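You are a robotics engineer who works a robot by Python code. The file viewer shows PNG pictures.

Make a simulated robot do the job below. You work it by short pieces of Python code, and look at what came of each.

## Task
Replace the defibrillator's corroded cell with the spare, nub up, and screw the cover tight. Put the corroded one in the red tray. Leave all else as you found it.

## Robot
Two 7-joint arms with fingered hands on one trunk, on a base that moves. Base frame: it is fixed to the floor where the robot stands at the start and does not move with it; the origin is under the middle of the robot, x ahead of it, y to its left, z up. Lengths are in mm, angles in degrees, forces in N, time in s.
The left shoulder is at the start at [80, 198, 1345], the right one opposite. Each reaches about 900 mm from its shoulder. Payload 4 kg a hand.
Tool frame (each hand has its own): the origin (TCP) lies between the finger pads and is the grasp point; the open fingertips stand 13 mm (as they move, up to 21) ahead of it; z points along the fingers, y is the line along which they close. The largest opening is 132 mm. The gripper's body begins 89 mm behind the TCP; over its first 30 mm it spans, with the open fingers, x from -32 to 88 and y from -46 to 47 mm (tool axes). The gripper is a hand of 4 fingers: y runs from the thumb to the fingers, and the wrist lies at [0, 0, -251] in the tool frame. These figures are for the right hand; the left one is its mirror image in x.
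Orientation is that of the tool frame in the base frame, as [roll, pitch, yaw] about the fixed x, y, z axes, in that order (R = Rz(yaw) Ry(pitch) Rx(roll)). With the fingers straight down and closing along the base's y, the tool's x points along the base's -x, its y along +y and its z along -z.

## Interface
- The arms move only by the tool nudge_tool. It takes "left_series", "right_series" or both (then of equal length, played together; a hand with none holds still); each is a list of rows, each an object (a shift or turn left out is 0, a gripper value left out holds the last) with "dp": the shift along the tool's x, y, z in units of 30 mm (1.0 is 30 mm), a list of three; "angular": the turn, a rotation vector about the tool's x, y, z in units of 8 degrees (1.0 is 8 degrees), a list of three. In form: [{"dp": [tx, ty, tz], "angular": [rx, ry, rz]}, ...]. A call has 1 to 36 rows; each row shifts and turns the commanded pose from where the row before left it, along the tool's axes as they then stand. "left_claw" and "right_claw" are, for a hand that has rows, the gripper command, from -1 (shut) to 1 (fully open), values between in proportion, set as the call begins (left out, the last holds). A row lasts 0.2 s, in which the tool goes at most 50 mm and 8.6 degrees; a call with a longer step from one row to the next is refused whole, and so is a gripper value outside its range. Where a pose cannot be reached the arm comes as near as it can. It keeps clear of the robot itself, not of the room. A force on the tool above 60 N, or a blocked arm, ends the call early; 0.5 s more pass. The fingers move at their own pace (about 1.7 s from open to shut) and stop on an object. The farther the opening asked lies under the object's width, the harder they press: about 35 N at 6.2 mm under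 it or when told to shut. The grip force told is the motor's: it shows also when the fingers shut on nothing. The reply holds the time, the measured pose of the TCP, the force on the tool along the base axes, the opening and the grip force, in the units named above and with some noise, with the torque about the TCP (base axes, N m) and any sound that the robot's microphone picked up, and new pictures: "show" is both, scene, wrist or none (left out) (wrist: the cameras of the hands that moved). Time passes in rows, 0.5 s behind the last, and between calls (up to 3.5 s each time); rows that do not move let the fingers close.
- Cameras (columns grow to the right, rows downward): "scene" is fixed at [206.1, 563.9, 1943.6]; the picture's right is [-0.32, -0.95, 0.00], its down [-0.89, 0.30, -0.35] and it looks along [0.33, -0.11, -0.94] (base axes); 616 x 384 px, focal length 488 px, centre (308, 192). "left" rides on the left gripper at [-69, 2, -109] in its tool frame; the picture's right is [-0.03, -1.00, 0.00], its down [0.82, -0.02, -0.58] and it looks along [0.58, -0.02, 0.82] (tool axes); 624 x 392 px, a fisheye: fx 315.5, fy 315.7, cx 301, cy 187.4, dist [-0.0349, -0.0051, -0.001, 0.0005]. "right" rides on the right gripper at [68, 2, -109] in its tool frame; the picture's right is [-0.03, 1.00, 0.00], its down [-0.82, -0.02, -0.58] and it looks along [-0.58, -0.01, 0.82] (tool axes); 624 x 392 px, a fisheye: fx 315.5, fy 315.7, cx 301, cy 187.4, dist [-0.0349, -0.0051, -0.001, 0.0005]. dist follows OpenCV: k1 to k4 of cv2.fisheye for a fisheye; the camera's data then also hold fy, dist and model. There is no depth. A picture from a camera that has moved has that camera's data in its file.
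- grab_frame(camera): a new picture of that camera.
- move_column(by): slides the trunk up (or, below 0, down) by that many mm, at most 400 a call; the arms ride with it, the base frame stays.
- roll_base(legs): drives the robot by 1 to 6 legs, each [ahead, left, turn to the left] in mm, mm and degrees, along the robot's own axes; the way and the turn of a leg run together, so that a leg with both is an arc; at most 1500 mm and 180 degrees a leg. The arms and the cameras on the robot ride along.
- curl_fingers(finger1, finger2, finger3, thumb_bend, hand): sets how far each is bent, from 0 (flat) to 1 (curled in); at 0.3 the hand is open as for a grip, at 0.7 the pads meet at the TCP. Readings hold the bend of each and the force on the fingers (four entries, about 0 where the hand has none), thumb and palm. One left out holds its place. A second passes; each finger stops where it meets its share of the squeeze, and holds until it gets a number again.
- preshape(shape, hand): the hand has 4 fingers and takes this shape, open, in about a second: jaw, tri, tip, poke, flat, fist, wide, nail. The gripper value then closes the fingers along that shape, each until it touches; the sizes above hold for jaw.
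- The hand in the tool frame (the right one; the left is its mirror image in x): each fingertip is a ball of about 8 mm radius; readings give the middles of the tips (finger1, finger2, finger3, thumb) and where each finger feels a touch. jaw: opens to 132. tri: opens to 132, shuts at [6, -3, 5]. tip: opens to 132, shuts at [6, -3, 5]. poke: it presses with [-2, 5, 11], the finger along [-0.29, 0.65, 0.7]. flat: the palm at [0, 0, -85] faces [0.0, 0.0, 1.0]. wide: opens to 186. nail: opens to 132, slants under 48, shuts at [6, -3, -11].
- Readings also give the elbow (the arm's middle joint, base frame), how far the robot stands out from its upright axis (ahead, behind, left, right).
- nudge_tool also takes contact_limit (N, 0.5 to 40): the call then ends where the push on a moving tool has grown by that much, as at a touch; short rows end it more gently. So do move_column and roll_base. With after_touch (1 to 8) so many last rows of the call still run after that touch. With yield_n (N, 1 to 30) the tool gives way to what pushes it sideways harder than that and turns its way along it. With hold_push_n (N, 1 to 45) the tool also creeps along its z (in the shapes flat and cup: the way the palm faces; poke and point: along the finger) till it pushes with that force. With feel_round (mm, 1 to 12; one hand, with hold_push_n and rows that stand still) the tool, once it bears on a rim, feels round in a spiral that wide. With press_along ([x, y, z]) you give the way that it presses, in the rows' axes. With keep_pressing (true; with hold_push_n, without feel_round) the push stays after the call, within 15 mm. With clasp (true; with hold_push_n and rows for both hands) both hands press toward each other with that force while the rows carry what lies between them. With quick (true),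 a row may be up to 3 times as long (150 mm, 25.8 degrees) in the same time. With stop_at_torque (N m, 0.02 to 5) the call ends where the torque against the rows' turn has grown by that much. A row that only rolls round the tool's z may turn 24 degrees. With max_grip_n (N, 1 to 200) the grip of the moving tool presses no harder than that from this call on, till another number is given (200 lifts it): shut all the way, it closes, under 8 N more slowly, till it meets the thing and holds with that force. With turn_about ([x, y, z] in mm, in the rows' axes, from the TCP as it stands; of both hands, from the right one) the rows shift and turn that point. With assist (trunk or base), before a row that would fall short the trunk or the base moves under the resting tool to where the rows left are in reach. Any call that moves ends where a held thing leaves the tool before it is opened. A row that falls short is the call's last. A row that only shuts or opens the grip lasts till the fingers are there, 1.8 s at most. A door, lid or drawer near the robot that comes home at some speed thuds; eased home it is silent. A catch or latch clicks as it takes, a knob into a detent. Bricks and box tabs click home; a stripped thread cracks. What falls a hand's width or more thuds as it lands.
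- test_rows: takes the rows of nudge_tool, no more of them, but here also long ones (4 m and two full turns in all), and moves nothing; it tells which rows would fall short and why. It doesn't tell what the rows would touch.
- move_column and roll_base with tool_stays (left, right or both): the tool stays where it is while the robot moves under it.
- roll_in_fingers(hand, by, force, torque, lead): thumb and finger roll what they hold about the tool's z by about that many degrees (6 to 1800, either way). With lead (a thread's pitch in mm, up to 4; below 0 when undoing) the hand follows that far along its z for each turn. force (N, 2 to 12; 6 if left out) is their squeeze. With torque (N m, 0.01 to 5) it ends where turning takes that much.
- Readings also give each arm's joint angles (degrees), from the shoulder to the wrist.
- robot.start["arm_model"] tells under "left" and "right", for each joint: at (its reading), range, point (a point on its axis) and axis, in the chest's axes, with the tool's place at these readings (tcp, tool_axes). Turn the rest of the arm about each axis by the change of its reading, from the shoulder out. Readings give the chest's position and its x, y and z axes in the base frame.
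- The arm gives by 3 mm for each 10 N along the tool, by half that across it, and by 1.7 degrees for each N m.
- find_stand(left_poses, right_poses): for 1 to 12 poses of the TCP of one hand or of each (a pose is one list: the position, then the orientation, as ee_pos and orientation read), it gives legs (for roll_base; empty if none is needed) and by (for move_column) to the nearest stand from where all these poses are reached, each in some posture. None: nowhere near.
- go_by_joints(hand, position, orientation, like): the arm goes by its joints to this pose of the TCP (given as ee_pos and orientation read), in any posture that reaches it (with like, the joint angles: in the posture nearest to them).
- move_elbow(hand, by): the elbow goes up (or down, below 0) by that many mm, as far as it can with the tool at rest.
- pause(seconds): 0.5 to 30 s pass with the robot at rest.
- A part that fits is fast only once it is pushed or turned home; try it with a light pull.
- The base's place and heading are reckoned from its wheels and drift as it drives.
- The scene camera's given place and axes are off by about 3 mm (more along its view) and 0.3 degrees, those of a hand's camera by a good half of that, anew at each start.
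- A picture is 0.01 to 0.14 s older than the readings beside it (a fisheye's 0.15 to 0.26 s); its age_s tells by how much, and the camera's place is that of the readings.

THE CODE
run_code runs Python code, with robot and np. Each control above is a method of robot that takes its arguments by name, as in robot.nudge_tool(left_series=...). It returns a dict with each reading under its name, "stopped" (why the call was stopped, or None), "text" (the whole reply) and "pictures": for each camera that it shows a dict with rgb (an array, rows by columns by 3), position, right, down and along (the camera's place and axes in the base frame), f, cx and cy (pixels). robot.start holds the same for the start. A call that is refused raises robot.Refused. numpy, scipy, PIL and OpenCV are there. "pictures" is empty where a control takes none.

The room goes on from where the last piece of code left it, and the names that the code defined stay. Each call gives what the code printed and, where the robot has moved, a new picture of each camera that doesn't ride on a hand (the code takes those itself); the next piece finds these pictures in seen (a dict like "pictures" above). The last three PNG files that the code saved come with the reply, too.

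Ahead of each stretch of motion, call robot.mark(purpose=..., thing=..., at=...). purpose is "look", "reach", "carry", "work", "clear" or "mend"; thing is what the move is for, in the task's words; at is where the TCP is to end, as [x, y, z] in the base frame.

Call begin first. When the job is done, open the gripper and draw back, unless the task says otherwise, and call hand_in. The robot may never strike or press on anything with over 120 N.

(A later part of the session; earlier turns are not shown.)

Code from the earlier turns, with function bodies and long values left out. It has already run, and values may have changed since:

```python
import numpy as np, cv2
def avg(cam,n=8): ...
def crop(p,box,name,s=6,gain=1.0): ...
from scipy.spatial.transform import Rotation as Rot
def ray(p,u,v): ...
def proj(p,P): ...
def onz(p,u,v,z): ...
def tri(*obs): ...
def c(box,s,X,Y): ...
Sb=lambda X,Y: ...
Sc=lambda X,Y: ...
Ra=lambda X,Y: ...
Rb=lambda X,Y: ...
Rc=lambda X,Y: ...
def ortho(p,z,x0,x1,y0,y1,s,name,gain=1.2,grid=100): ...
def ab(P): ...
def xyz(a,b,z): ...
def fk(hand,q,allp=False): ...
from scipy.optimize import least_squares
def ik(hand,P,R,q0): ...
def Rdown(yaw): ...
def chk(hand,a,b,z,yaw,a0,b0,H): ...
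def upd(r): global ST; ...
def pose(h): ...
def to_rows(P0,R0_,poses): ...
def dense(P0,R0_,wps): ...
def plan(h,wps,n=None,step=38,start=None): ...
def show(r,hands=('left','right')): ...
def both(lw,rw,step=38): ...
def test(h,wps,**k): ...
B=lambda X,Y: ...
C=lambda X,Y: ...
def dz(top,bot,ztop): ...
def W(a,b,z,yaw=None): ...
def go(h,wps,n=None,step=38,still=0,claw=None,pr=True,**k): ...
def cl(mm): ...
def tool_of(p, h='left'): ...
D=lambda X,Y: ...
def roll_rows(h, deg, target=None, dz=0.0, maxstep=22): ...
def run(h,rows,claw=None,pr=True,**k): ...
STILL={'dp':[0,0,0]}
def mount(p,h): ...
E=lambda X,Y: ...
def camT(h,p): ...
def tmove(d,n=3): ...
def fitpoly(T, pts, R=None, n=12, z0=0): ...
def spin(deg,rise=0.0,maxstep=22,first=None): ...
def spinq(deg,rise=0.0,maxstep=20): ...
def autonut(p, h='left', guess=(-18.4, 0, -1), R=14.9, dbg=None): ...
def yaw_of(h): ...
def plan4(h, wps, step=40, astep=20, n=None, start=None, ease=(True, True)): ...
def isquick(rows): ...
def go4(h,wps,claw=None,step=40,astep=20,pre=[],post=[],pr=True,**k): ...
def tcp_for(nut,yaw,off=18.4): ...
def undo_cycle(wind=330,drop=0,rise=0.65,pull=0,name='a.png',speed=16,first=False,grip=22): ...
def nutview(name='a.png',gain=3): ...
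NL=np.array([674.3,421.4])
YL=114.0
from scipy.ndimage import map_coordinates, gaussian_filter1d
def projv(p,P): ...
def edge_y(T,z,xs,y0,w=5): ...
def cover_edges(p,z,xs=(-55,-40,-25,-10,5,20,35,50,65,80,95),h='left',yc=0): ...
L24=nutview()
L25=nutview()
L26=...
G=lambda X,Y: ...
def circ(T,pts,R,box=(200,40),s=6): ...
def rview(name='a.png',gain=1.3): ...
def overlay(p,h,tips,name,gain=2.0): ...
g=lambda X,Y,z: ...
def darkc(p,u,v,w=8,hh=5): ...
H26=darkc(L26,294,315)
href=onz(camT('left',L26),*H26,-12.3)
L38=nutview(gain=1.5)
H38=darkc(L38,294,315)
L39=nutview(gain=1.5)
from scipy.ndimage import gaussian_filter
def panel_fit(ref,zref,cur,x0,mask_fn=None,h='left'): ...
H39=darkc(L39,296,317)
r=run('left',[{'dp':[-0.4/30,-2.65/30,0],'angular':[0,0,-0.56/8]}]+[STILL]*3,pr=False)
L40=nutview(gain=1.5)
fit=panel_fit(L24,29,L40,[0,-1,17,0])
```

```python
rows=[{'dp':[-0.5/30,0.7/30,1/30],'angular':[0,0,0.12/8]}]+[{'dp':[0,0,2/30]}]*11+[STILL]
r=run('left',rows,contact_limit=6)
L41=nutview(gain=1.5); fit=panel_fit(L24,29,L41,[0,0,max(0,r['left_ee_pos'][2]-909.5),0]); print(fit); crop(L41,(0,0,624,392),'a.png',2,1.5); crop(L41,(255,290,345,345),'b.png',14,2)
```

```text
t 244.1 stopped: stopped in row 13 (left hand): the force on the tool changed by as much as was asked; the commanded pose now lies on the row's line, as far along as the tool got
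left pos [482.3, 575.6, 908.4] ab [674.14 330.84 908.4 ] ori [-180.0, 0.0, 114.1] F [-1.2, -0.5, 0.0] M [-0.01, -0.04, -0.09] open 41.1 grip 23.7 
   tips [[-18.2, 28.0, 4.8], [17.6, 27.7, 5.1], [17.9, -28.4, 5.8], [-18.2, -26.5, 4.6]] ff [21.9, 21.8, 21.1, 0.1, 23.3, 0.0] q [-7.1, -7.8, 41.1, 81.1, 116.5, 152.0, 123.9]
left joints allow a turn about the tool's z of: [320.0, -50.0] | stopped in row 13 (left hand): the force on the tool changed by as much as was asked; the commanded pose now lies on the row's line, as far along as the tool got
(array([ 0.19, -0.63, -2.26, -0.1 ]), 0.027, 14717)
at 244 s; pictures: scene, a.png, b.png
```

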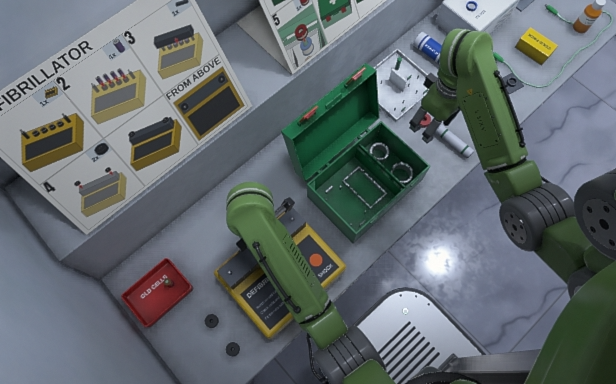

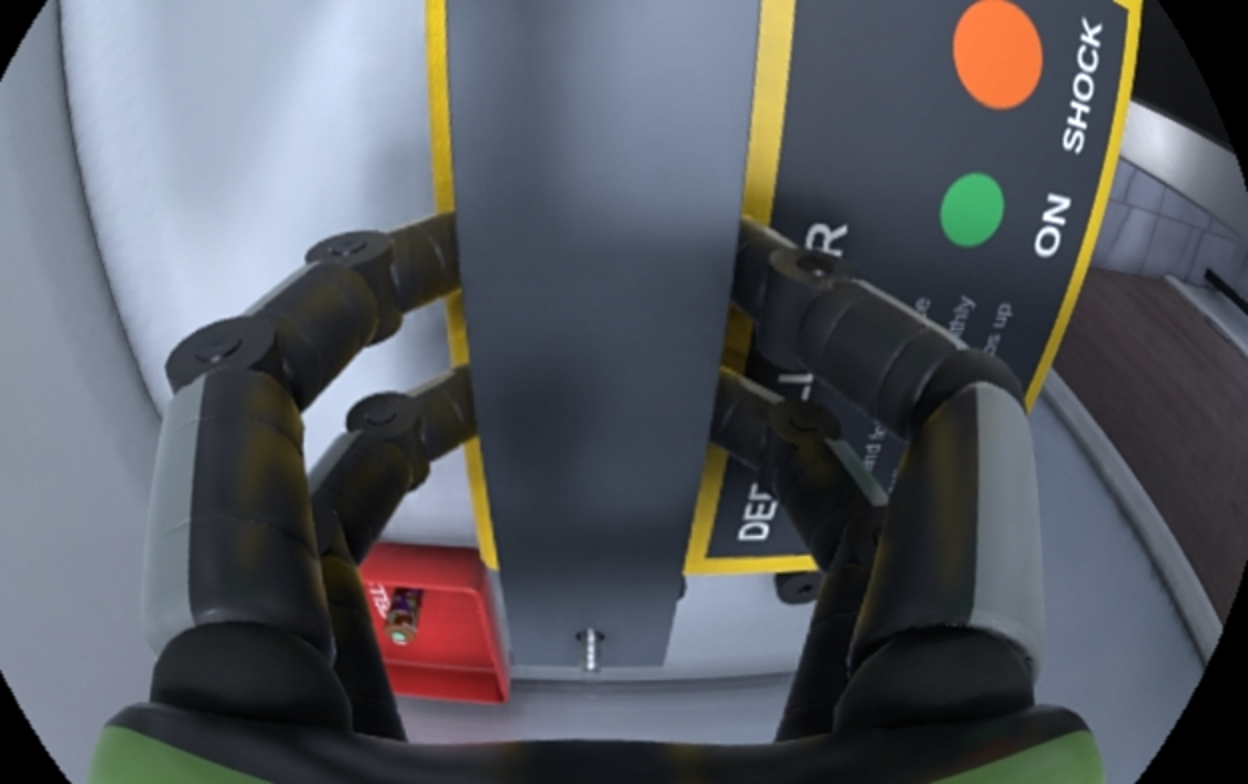

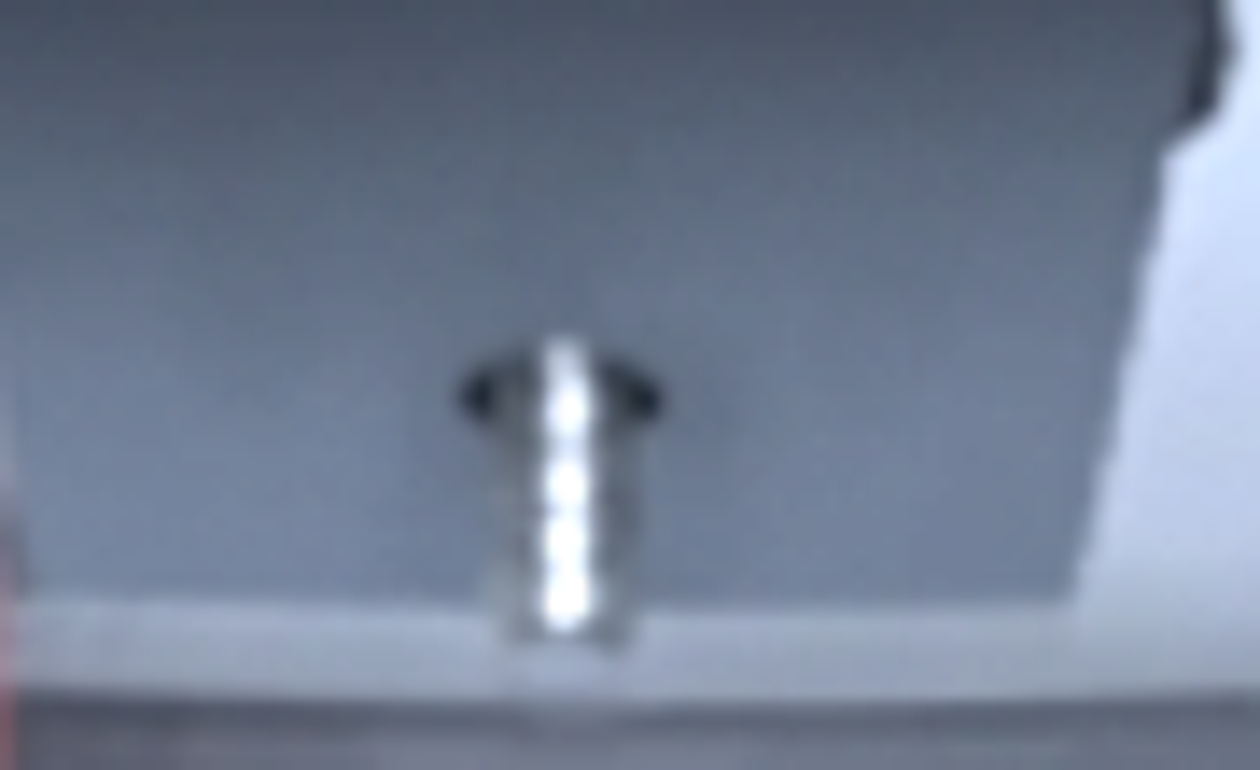

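```python
robot.mark(purpose='clear',thing="cover",at=list(xyz(674,345,950)))
r=run('left',[STILL],claw=cl(60),pr=False)
robot.mark(purpose='reach',thing="cover's left thumb nut",at=list(xyz(642.2,534.5,836)))
r=go4('left',[(674,338,948,YL),(662,420,960,YL),(645,520,925,YL),(642.2,534.5,856,YL)],step=38,post=[STILL]*2,claw=cl(54))
L42=nutview(gain=2.5); print(autonut(L42,guess=(-18.4,0,18)))
S3=avg('scene',6); crop(S3,(200,190,360,350),'c.png',8,1.3)
```

```text
t 248.0 stopped: None
left pos [371.4, 749.7, 852.3] ab [643.29 534.95 852.3 ] ori [-180.0, 0.0, 113.8] F [-0.8, 0.7, -0.8] M [0.0, 0.0, -0.01] open 54.4 grip 0.0 
   tips [[-18.0, 35.0, 5.0], [18.1, 34.8, 5.0], [17.8, -34.9, 5.2], [-17.7, -35.1, 4.8]] ff [0.1, 0.1, 0.0, 0.0, 0.0, 0.1] q [23.3, -7.2, 34.0, 79.6, 129.6, 135.1, 106.3]
left joints allow a turn about the tool's z of: [290.0, -70.0]
(array([-18.33,  -1.09,  14.17,  17.13]), np.float64(-5.15))
at 248 s; pictures: scene, a.png, c.png
```

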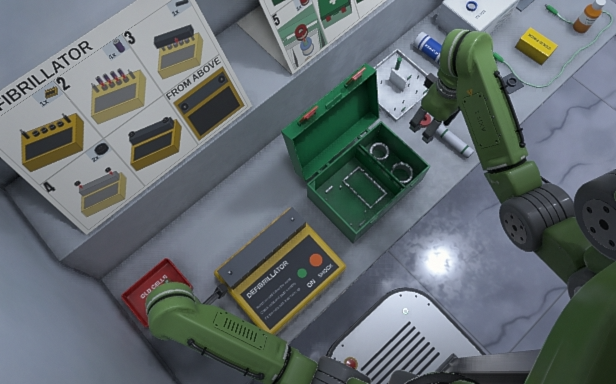

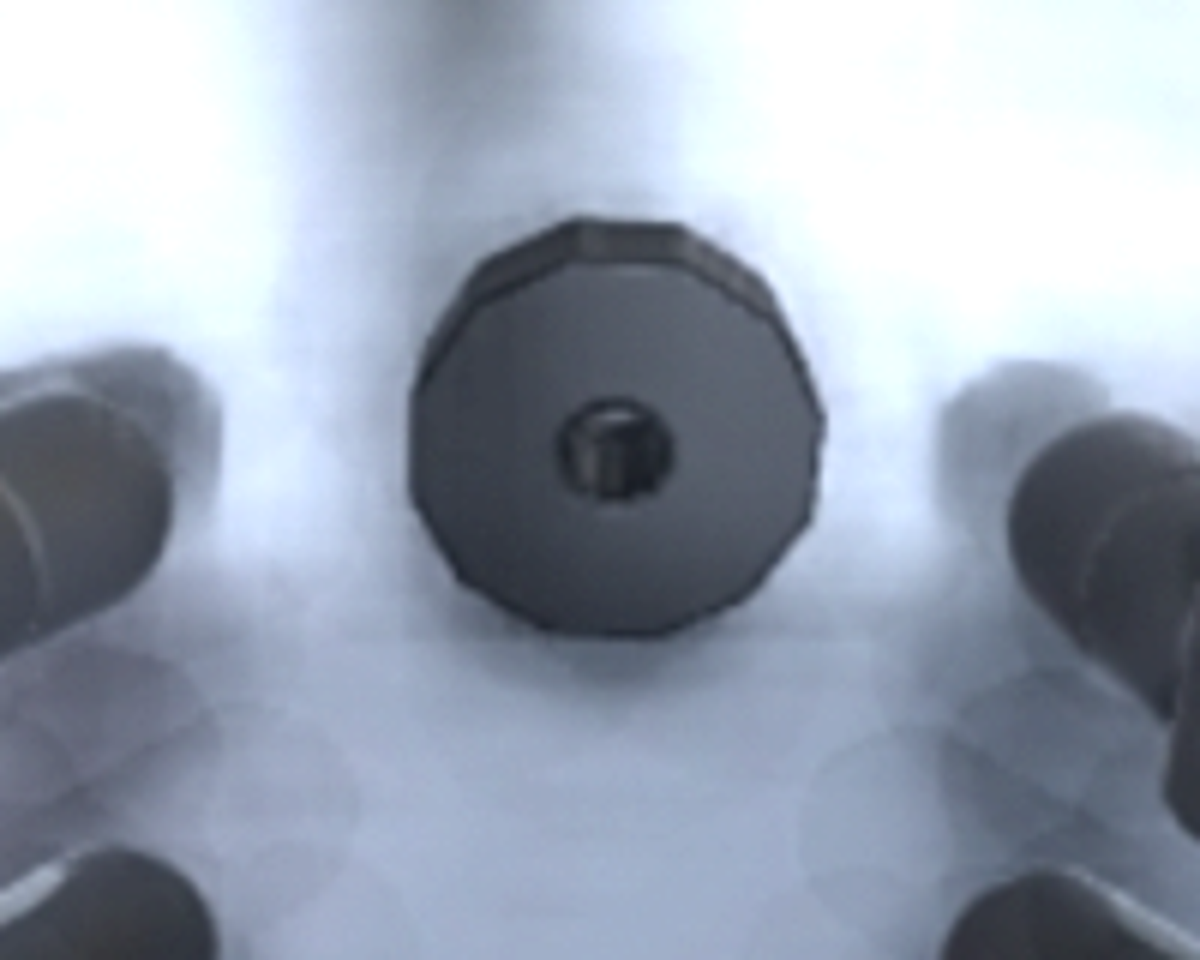

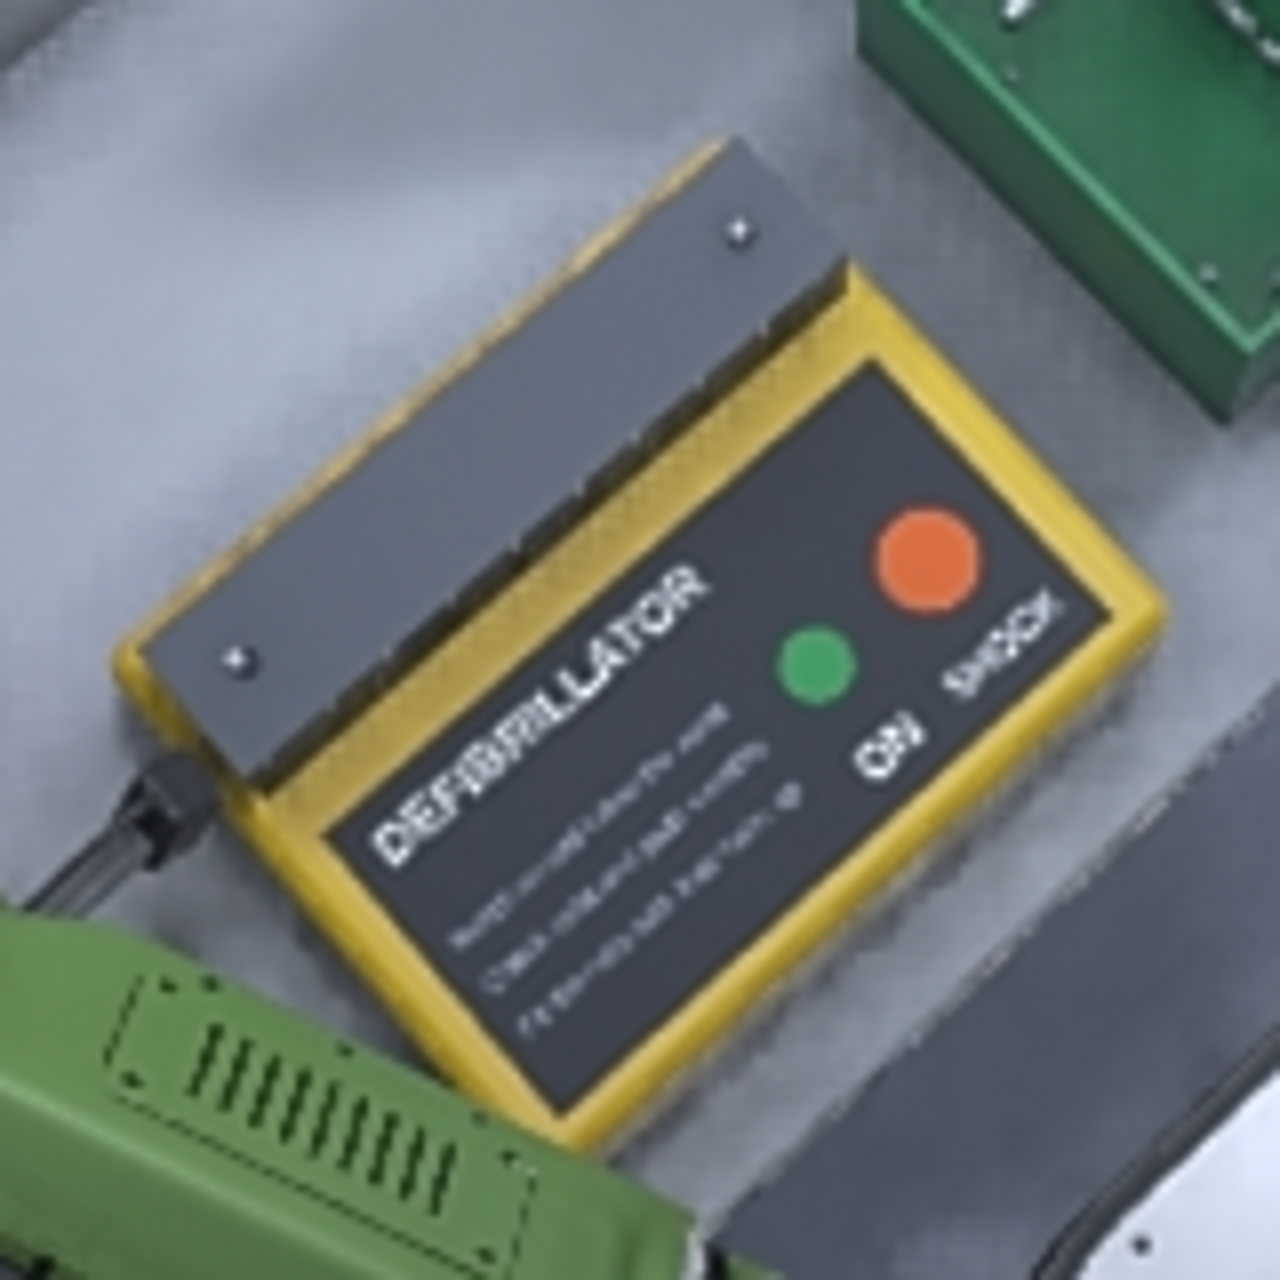

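```python
r=run('left',tmove([0,-0.7,16.3],3),claw=cl(42),pr=False)
r=run('left',[STILL]*5,claw=-1,max_grip_n=22); print(r.get('left_touch'),r.get('left_mean force'))
L43=nutview(gain=2.5); print(autonut(L43,guess=(-18.4,0,-2)))
```

```text
t 251.2 stopped: None
left pos [371.7, 751.8, 837.8] ab [644.41 536.74 837.8 ] ori [179.9, 0.0, 113.8] F [0.3, -0.6, -0.1] M [0.02, 0.01, -0.01] open 18.8 grip 11.2 
   tips [[-17.3, 21.9, 5.7], [18.9, 4.9, 6.6], [17.7, -8.4, 6.1], [-18.0, -23.9, 5.0]] ff [0.0, 0.1, 0.1, 0.0, 0.0, 0.1] q [23.4, -6.4, 31.4, 79.4, 132.2, 131.4, 108.7]
left joints allow a turn about the tool's z of: [290.0, -60.0]
None [0.07, -0.03, 0.17]
(array([-20.74,  -0.04,  -3.5 , -18.76]), np.float64(-4.18))
at 251 s; pictures: scene, a.png
```

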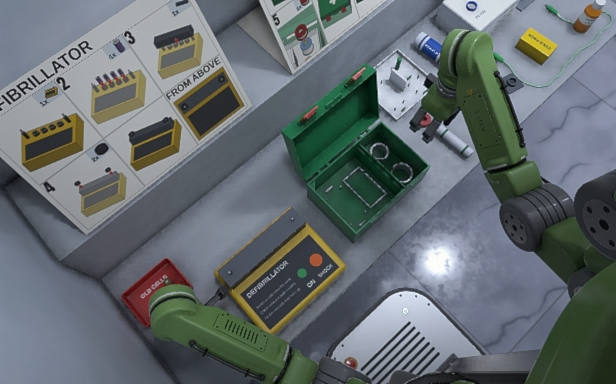

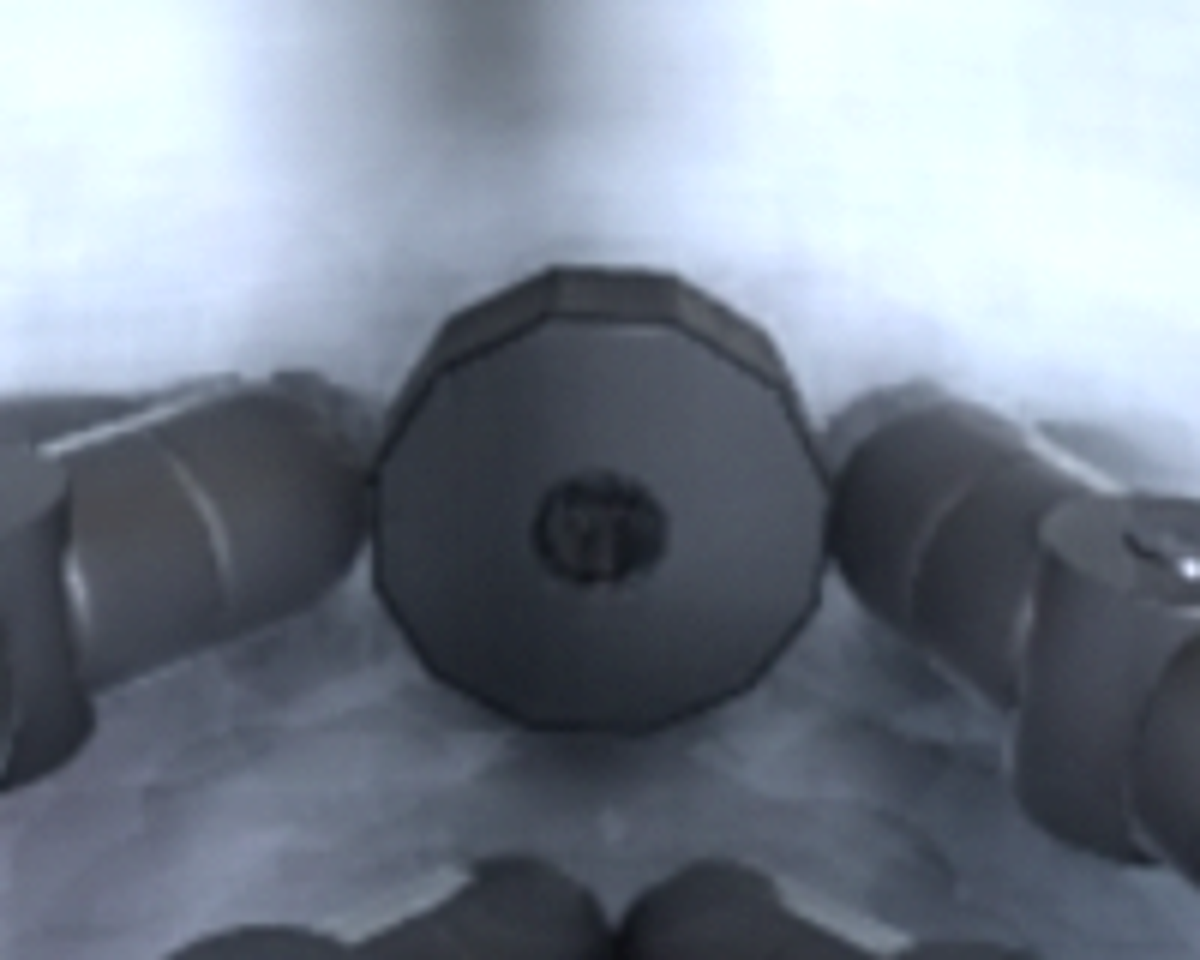

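```python
r=run('left',[STILL]*3); print(r.get('left_touch'),r.get('left_mean force'))
L43=nutview(gain=2.5); print(autonut(L43,guess=(-18.4,0,-2)))
```

```text
t 251.9 stopped: None
left pos [371.7, 751.8, 837.7] ab [644.41 536.74 837.7 ] ori [179.9, 0.0, 113.8] F [0.0, -0.4, 0.8] M [-0.02, 0.01, 0.01] open 15.6 grip 22.5 
   tips [[-17.8, 19.2, 3.8], [18.0, 4.7, 5.0], [17.5, -5.2, 4.8], [-18.0, -20.0, 4.3]] ff [18.9, 0.0, 0.1, 0.0, 18.9, 0.0] q [23.4, -6.4, 31.4, 79.4, 132.2, 131.3, 108.7]
left joints allow a turn about the tool's z of: [290.0, -60.0]
[[-17.8, 14.3, 3.1], None, None, [-17.9, -15.0, 4.3]] [0.11, 0.1, 0.35]
(array([-18.31,  -0.1 ,  -0.13, -14.69]), np.float64(-3.86))
at 252 s; pictures: scene, a.png
```

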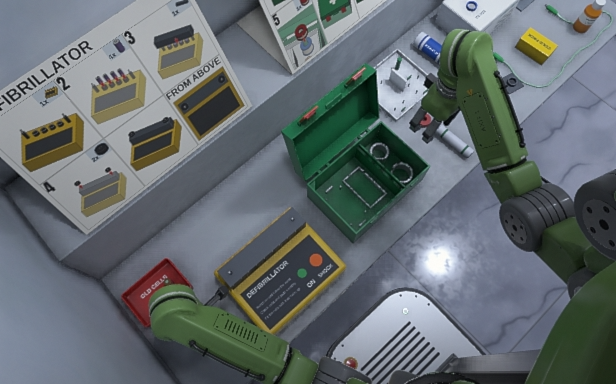

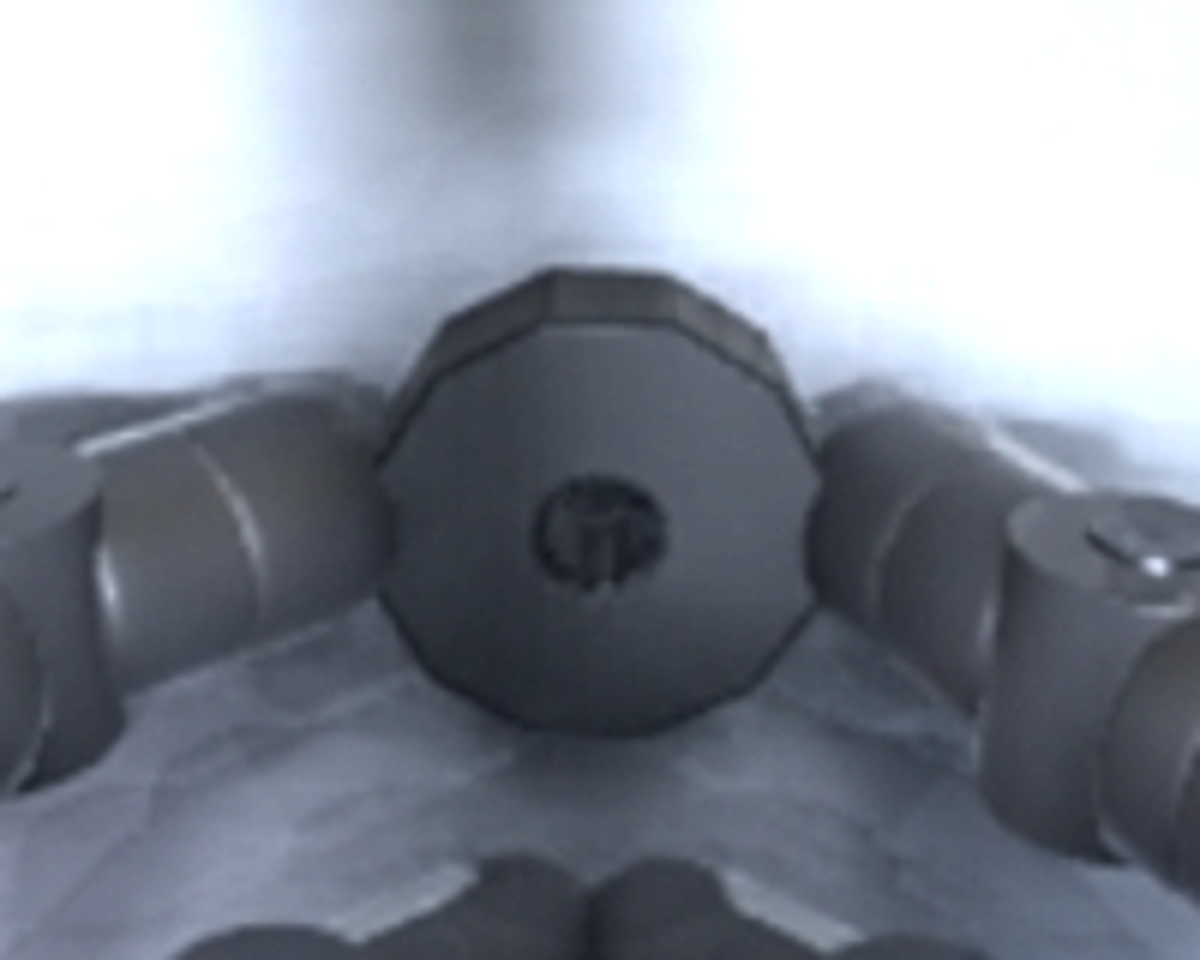

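```python
robot.mark(purpose='carry',thing="cover's left thumb nut",at=list(xyz(*tcp_for(NL,168),938)))
t=tcp_for(NL,168,18.6+19)
r=go4('left',[(643.5,534,885,116),(642,500,945,140),(t[0],t[1],954,168)],step=32,astep=8.2,post=[STILL]*3)
L44=nutview(gain=2.5); print(autonut(L44,guess=(-18.4,0,-1))); crop(L44,(200,0,400,160),'a.png',6,2.2);crop(L44,(0,0,624,392),'b.png',2,1.5)
```

```text
t 254.8 stopped: None
left pos [407.0, 664.4, 954.5] ab [641.28 442.54 954.5 ] ori [-180.0, 0.0, 168.1] F [0.3, -0.5, -0.9] M [-0.01, 0.01, 0.0] open 15.9 grip 21.9 
   tips [[-17.8, 19.2, 3.8], [18.0, 4.7, 5.0], [17.5, -5.2, 4.8], [-18.0, -20.0, 4.3]] ff [18.9, 0.1, 0.0, 0.1, 18.9, 0.0] q [10.0, -22.9, 65.9, 75.1, 106.1, 163.7, 150.3]
left joints allow a turn about the tool's z of: [340.0, -20.0]
(array([-17.69,   0.04,   1.23, -14.98]), np.float64(-5.54))
at 255 s; pictures: scene, a.png, b.png
```

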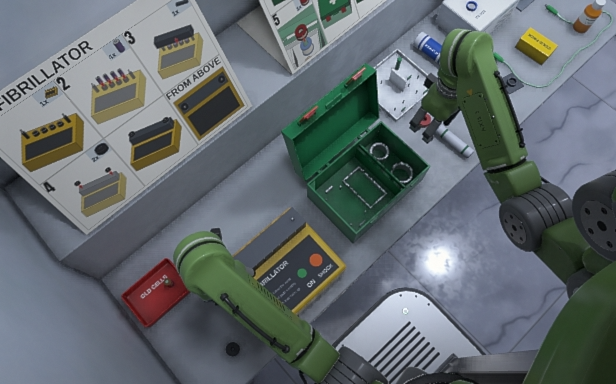

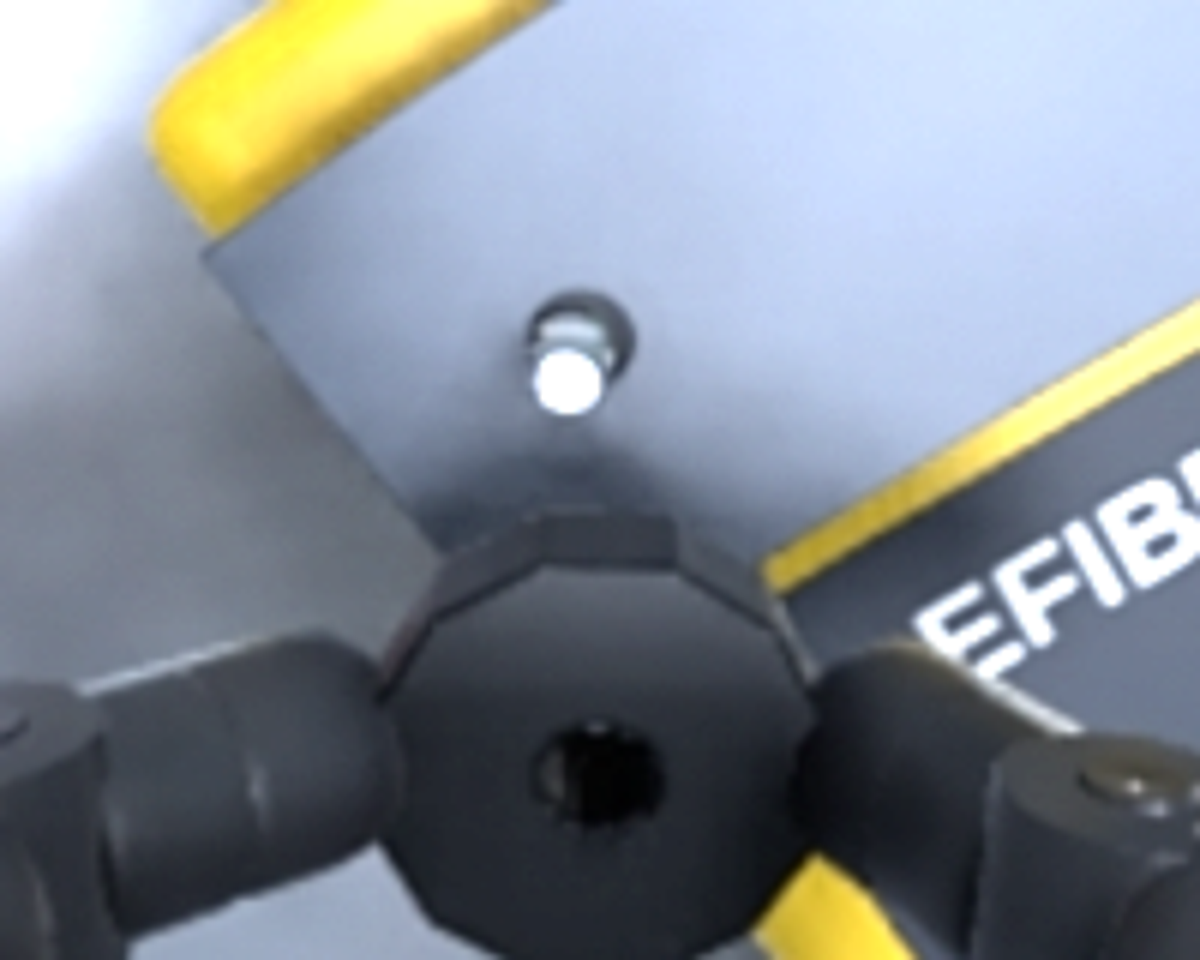

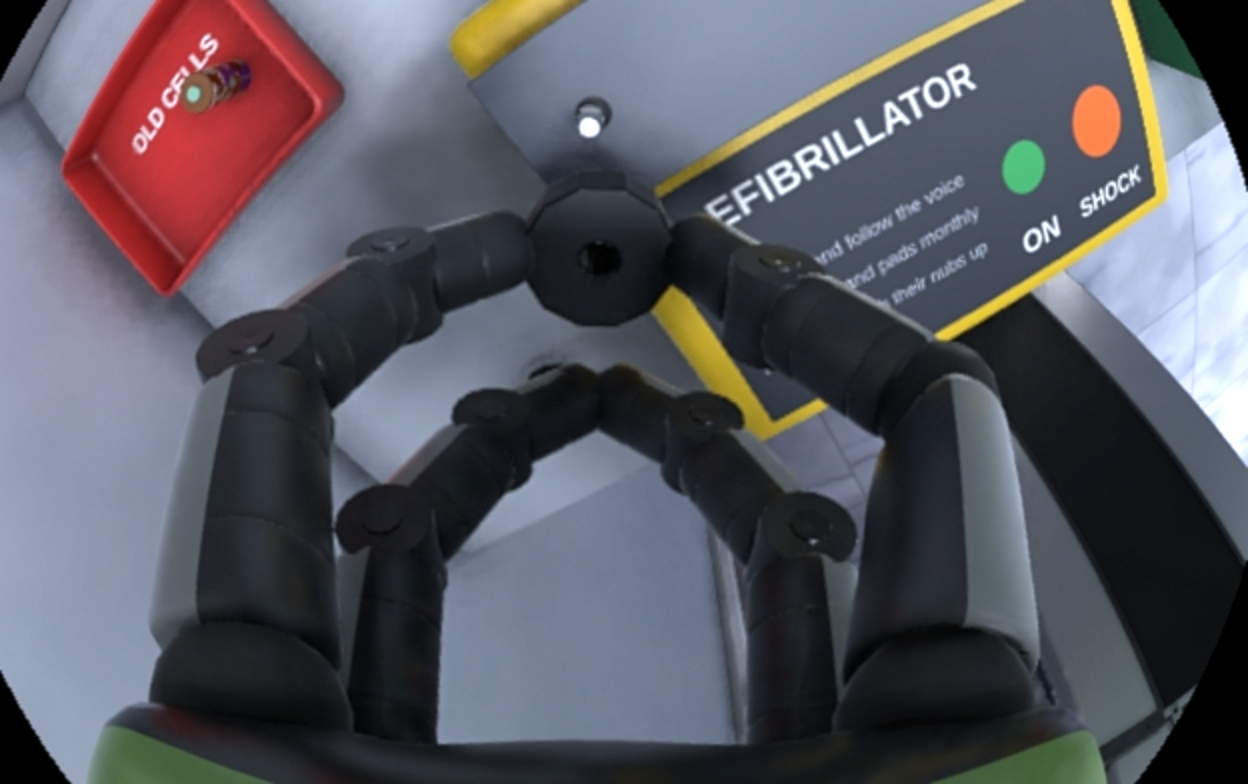

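```python
T=camT('left',L44); g=lambda X,Y,z:onz(T,*c((200,0),6,X,Y),z)
stud=g(568,381,21.5); corner=g(203,255,33.5); hole=g(580,340,33.5); nut=g(598,775,-0.3)
print('stud',stud,'hole',hole,'corner',corner,'corner-stud',(corner-stud)[:2],np.linalg.norm((corner-hole)[:2]),'nut',nut)
d=stud-nut
r=run('left',tmove([d[0],d[1],2.0],3)+[STILL]*3)
L45=nutview(gain=2.2); crop(L45,(200,0,400,160),'a.png',6,2.2)
```

```text
stud [-39.72   2.67  21.5 ] hole [-40.33   2.01  33.5 ] corner [-47.54  30.5   33.5 ] corner-stud [-7.82 27.83] 29.395169408918303 nut [-19.11   0.06  -0.3 ]
t 256.1 stopped: None
left pos [428.3, 662.9, 954.6] ab [660.14 432.54 954.6 ] ori [-180.0, 0.0, 168.0] F [-0.5, -1.0, -0.1] M [-0.03, 0.01, -0.07] open 15.9 grip 21.9 
   tips [[-17.8, 19.2, 3.8], [18.0, 4.7, 5.0], [17.5, -5.2, 4.8], [-18.0, -20.0, 4.3]] ff [19.1, 0.0, 0.0, 0.1, 19.0, 0.0] q [8.0, -17.8, 62.5, 73.4, 106.2, 163.6, 152.3]
left joints allow a turn about the tool's z of: [350.0, -20.0]
at 256 s; pictures: scene, a.png
```

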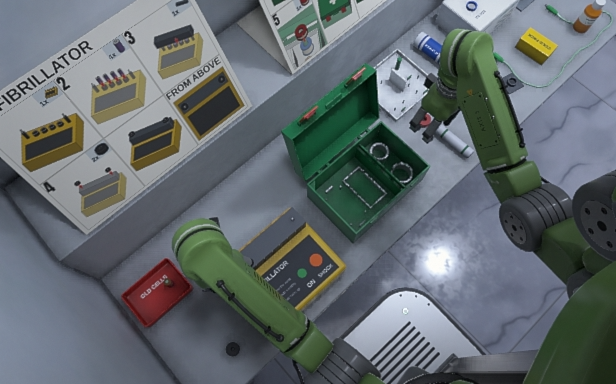

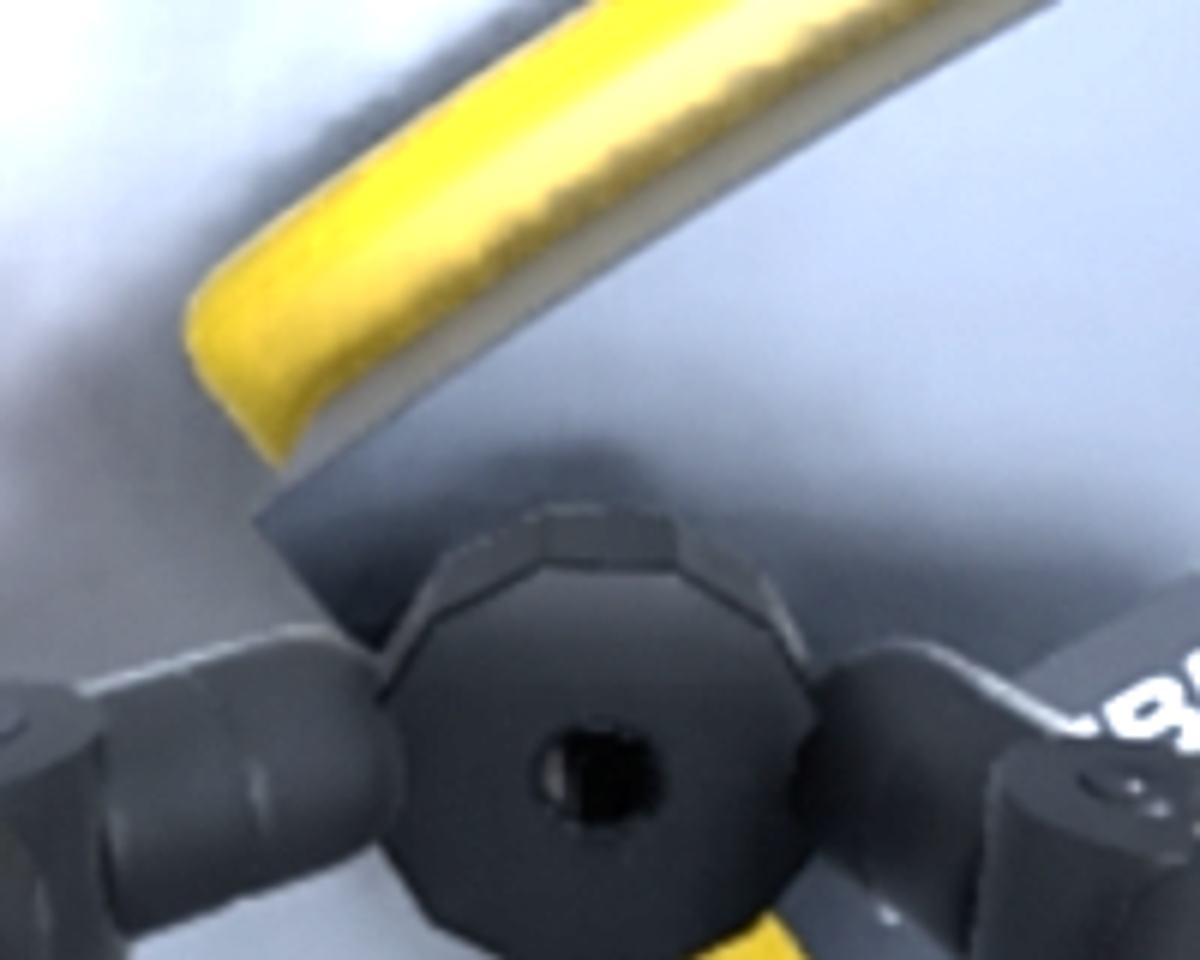

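```python
T=camT('left',L45); g=lambda X,Y,z:onz(T,*c((200,0),6,X,Y),z)
for z in(31,32,33.5): print(z,g(253,521,z)[:2]-(corner-stud)[:2]-nut[:2])
e=np.clip(g(253,521,32)[:2]-(corner-stud)[:2]-nut[:2],-2,2)*0.7
rows=[{'dp':[float(e[0]/30),float(e[1]/30),1/30]}]+[{'dp':[0,0,2/30]}]*10+[STILL]
r=run('left',rows,contact_limit=4.5); print(e,r.get('left_touch'))
L46=nutview(gain=2.5); print(autonut(L46,guess=(-18.4,0,-1)))
```

```text
31 [ 0.5  -0.93]
32 [ 0.8  -0.74]
33.5 [ 1.26 -0.46]
t 258.6 stopped: stopped in row 10 (left hand): the force on the tool changed by as much as was asked; the commanded pose now lies on the row's line, as far along as the tool got
left pos [428.2, 662.1, 939.6] ab [659.73 431.85 939.6 ] ori [-180.0, 0.1, 168.1] F [-0.9, 1.9, 2.1] M [0.01, 0.01, 0.04] open 15.9 grip 21.9 
   tips [[-17.8, 19.2, 3.8], [18.0, 4.7, 5.0], [17.5, -5.2, 4.8], [-17.7, -19.0, 4.2]] ff [22.0, 0.0, 0.0, 0.0, 20.2, 0.1] q [7.8, -16.2, 57.2, 76.7, 108.1, 161.5, 154.4]
left joints allow a turn about the tool's z of: [350.0, -20.0] | stopped in row 10 (left hand): the force on the tool changed by as much as was asked; the commanded pose now lies on the row's line, as far along as the tool got
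[ 0.56 -0.52] [[-18.2, 14.2, 3.9], None, None, [-18.2, -13.8, 3.7]]
(array([-17.69,   0.44,   0.11,  15.84]), np.float64(-4.9))
at 259 s; pictures: scene, a.png
```

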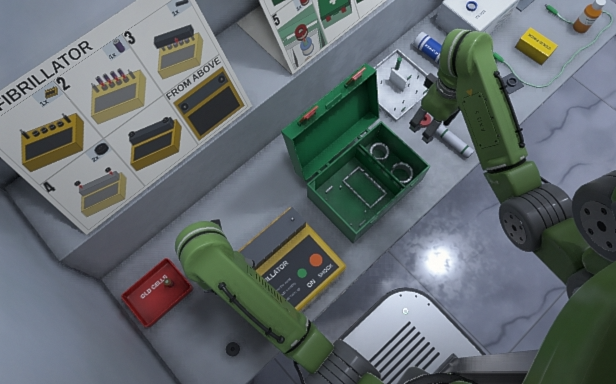

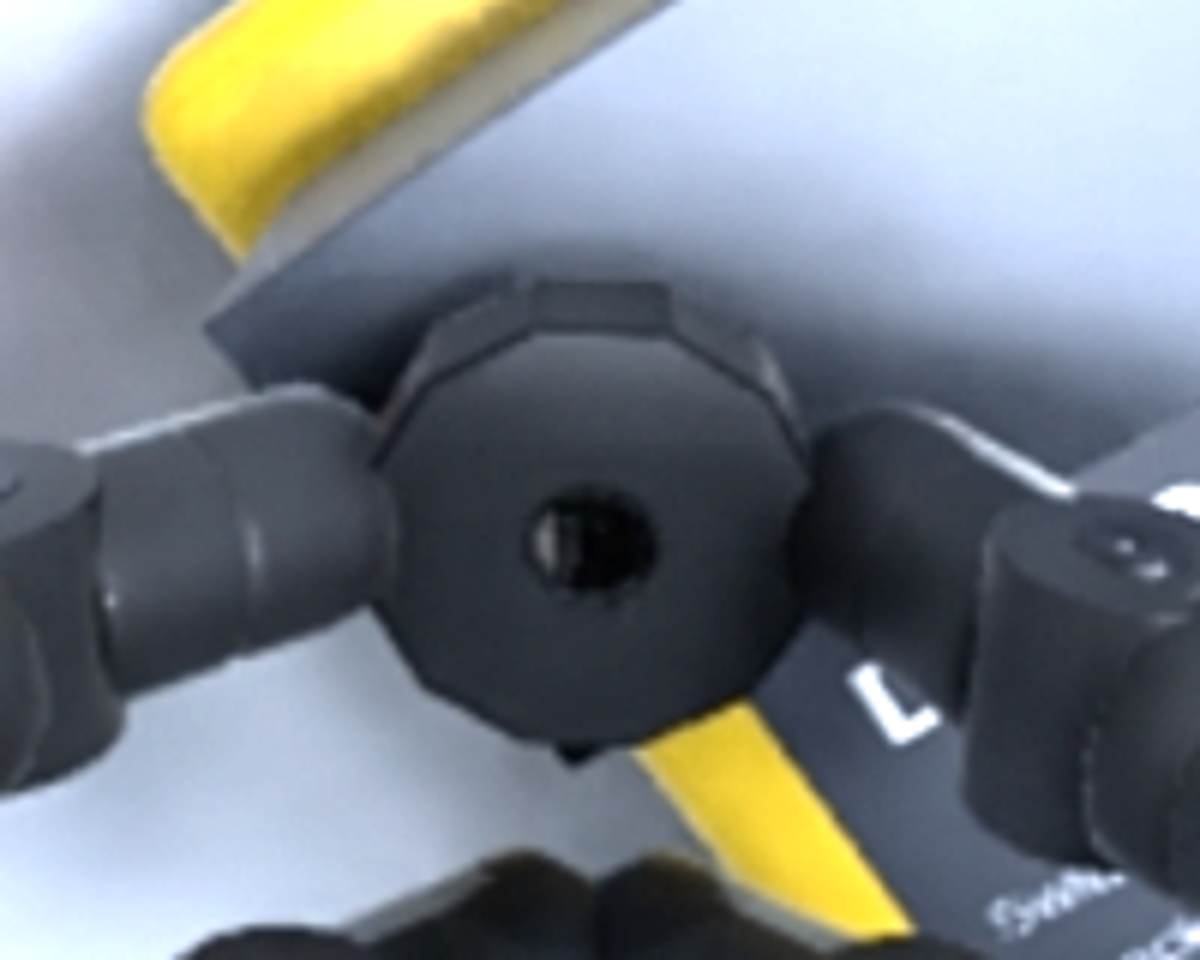

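```python
robot.mark(purpose='work',thing="cover's left thumb nut",at=list(xyz(*tcp_for(NL,198),936)))
PIN=[-18.4,0.0,0.0]
rows=[{'angular':[0,0,4/8]}]+[{'angular':[0,0,8.5/8]}]*35
r=run('left',rows,turn_about=PIN,hold_push_n=3,stop_at_torque=0.3); print(r.get('left_touch'))
L47=nutview(gain=3); print(autonut(L47,guess=(-18.4,0,-1)))
```

```text
t 266.3 stopped: None
left pos [433.7, 644.9, 939.2] ab [657.79 413.89 939.2 ] ori [-179.9, -0.2, -133.5] F [-1.1, 5.2, 2.8] M [0.04, 0.0, 0.11] open 16.0 grip 21.9 
   tips [[-17.8, 19.2, 3.8], [18.0, 4.7, 5.0], [17.5, -5.2, 4.8], [-17.7, -19.0, 4.2]] ff [22.6, 0.0, 0.1, 0.1, 19.1, 0.0] q [5.1, -35.1, 96.4, 41.1, 134.1, 128.5, -118.4]
left joints allow a turn about the tool's z of: [50.0, -310.0]
[[-18.7, 15.6, 4.6], None, None, [-17.9, -13.6, 4.1]]
(array([-20.67,   0.81,  -3.71,  16.48]), np.float64(-4.67))
at 266 s; pictures: scene, a.png
```

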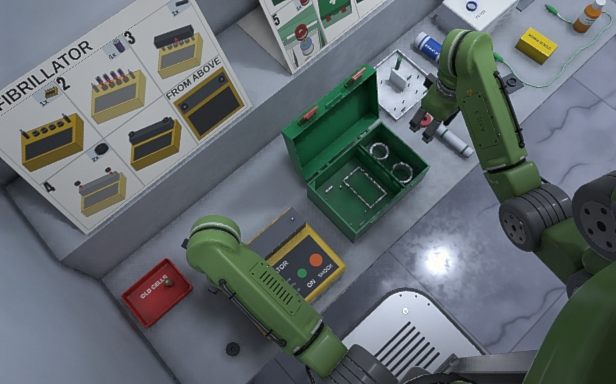

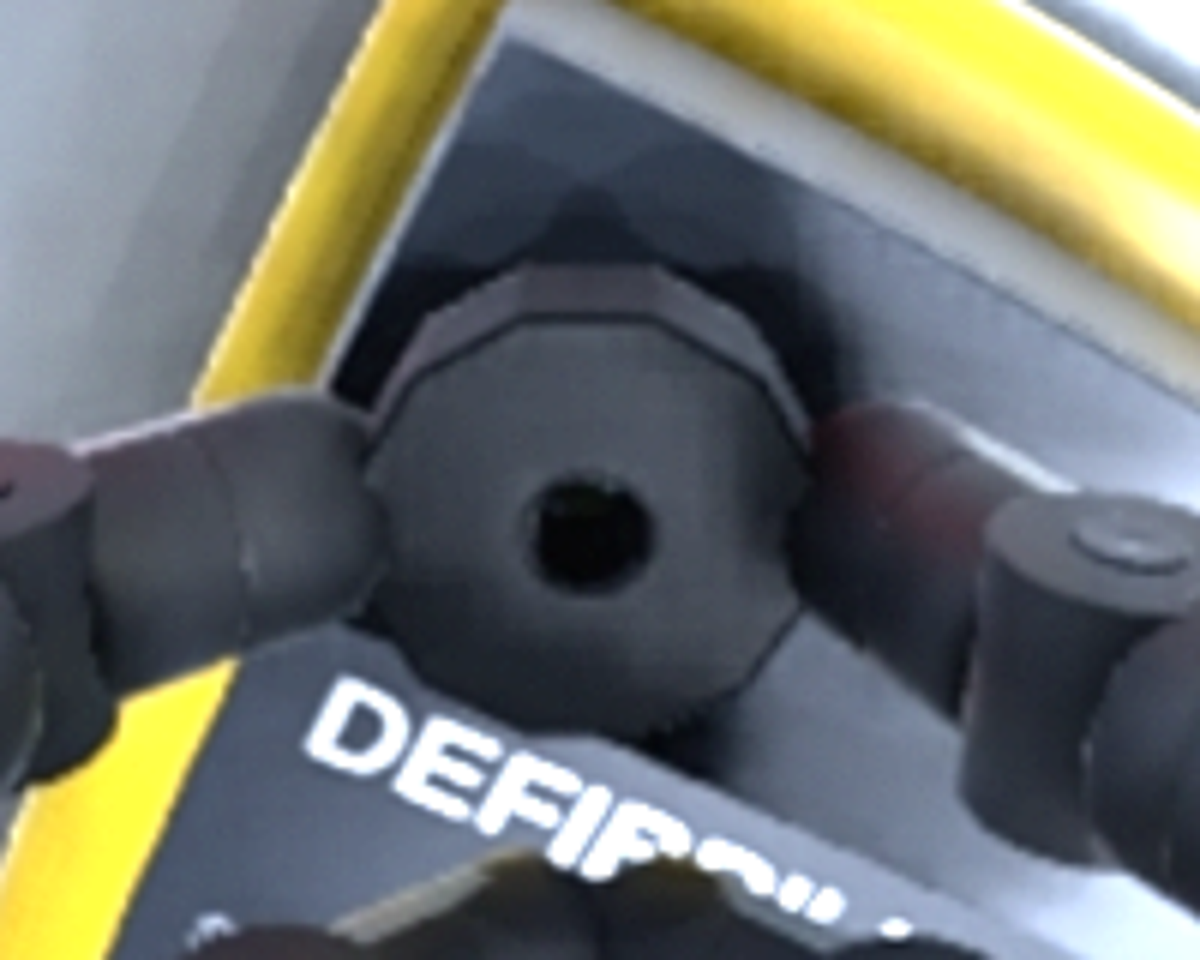

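```python
r=run('left',[{'dp':[0,0,-1.2/30]}]*4+[STILL]*3,contact_limit=7); print(r.get('left_touch'),r.get('left_mean force'))
```

```text
t 267.9 stopped: stopped in row 5 (left hand): the force on the tool changed by as much as was asked; the commanded pose now lies on the row's line, as far along as the tool got
left pos [431.7, 644.4, 939.9] ab [655.76 414.25 939.9 ] ori [-180.0, -0.5, -133.5] F [2.5, 5.1, -1.4] M [0.01, 0.03, 0.04] open 15.9 grip 21.9 
   tips [[-17.8, 19.2, 3.8], [18.0, 4.7, 5.0], [17.5, -5.2, 4.8], [-19.4, -19.2, 4.3]] ff [20.8, 0.0, 0.1, 0.0, 19.6, 0.0] q [5.2, -34.9, 95.8, 42.5, 132.8, 130.4, -119.9]
left joints allow a turn about the tool's z of: [50.0, -310.0] | stopped in row 5 (left hand): the force on the tool changed by as much as was asked; the commanded pose now lies on the row's line, as far along as the tool got
[[-18.1, 14.9, 3.5], None, None, [-19.1, -13.6, 4.5]] None
at 268 s; pictures: scene
```

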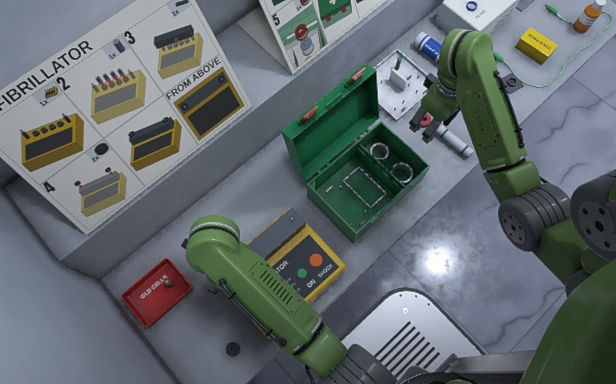

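```python
def do_cycle(wind,turn,drop=0,speed=15,stop=0.35,grip=24,name='a.png',zt=-1.3):
    r=run('left',[STILL,STILL]+spinq(-wind,-drop,22)+[STILL]*2,claw=cl(44),turn_about=PIN,quick=True,pr=False)
    if r['stopped']: show(r,['left']); return r
    p=nutview('b.png'); x,_=autonut(p,guess=(-18.4,0,-1.5)); xe=-69+(x[0]+69)*(zt+109)/(x[2]+109)
    print('open:',x,'xe %.2f'%xe,r['left_ee_pos'],r['left_orientation'],r['left_joint angles'][-1])
    d=np.clip([xe+18.8,x[1]-0.1,0],-2,2)*0.6
    r=run('left',[{'dp':[float(v) for v in d/30]}]+[STILL]*3,claw=-1,max_grip_n=grip,pr=False)
    if speed>8.6: rows=[STILL]*2+spinq(turn,-0.7*turn/360,speed); k=dict(quick=True)
    else:
        n=min(34,int(np.ceil(turn/speed))); rows=[STILL]*2+[{'dp':[0,0,0.7*speed/360/30],'angular':[0,0,speed/8]}]*n; k={}
    y0=r['left_joint angles'][-1]
    r=run('left',rows,turn_about=PIN,stop_at_torque=stop,pr=False,**k)
    r['pic']=nutview(name)
    print('t',r['t'],r['stopped'],'\n  pos',r['left_ee_pos'],r['left_orientation'],'F',r['left_contact_force'],'M',r['left_moment'],'ff',r['left_finger forces'],'j7',y0,r['left_joint angles'][-1],[l for l in r['text'].split('\n') if 'sound' in l or 'click' in l or 'crack' in l])
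    return r
for i,(w,dr) in enumerate([(301,1.2),(330,0),(330,0)]):
    r=do_cycle(w,330,drop=dr)
    if r['stopped']: break
```

```text
open: [-17.76   2.    -0.82 -14.15] xe -17.99 [427.4, 660.4, 939.9] [-179.7, -0.1, 167.4] 150.7
t 280.5 None 
  pos [426.0, 651.4, 940.0] [-179.7, -0.6, -162.6] F [3.4, -0.5, 0.5] M [0.0, -0.04, -0.01] ff [21.5, 0.0, 0.1, 0.0, 23.2, 0.1] j7 150.5 -150.3 []
open: [-19.4    0.55   0.03   8.05] xe -20.01 [429.0, 661.7, 940.9] [-179.5, -0.2, 167.4] 150.5
t 293.4 None 
  pos [427.4, 653.3, 938.9] [-179.7, -0.7, -163.1] F [3.4, -0.7, 0.1] M [-0.07, 0.07, 0.05] ff [21.8, 0.0, 0.1, 0.0, 23.1, 0.0] j7 150.5 -150.7 []
open: [-19.16   1.24   0.46   8.16] xe -19.96 [425.8, 661.5, 938.3] [-179.6, -0.2, 167.5] 150.6
t 306.3 None 
  pos [427.5, 653.4, 938.4] [-179.8, -0.6, -162.9] F [-2.3, -1.3, 0.6] M [-0.02, 0.03, 0.01] ff [22.5, 0.1, 0.1, 0.0, 23.4, 0.0] j7 150.4 -150.4 []
at 306 s; pictures: scene, b.png, a.png
```

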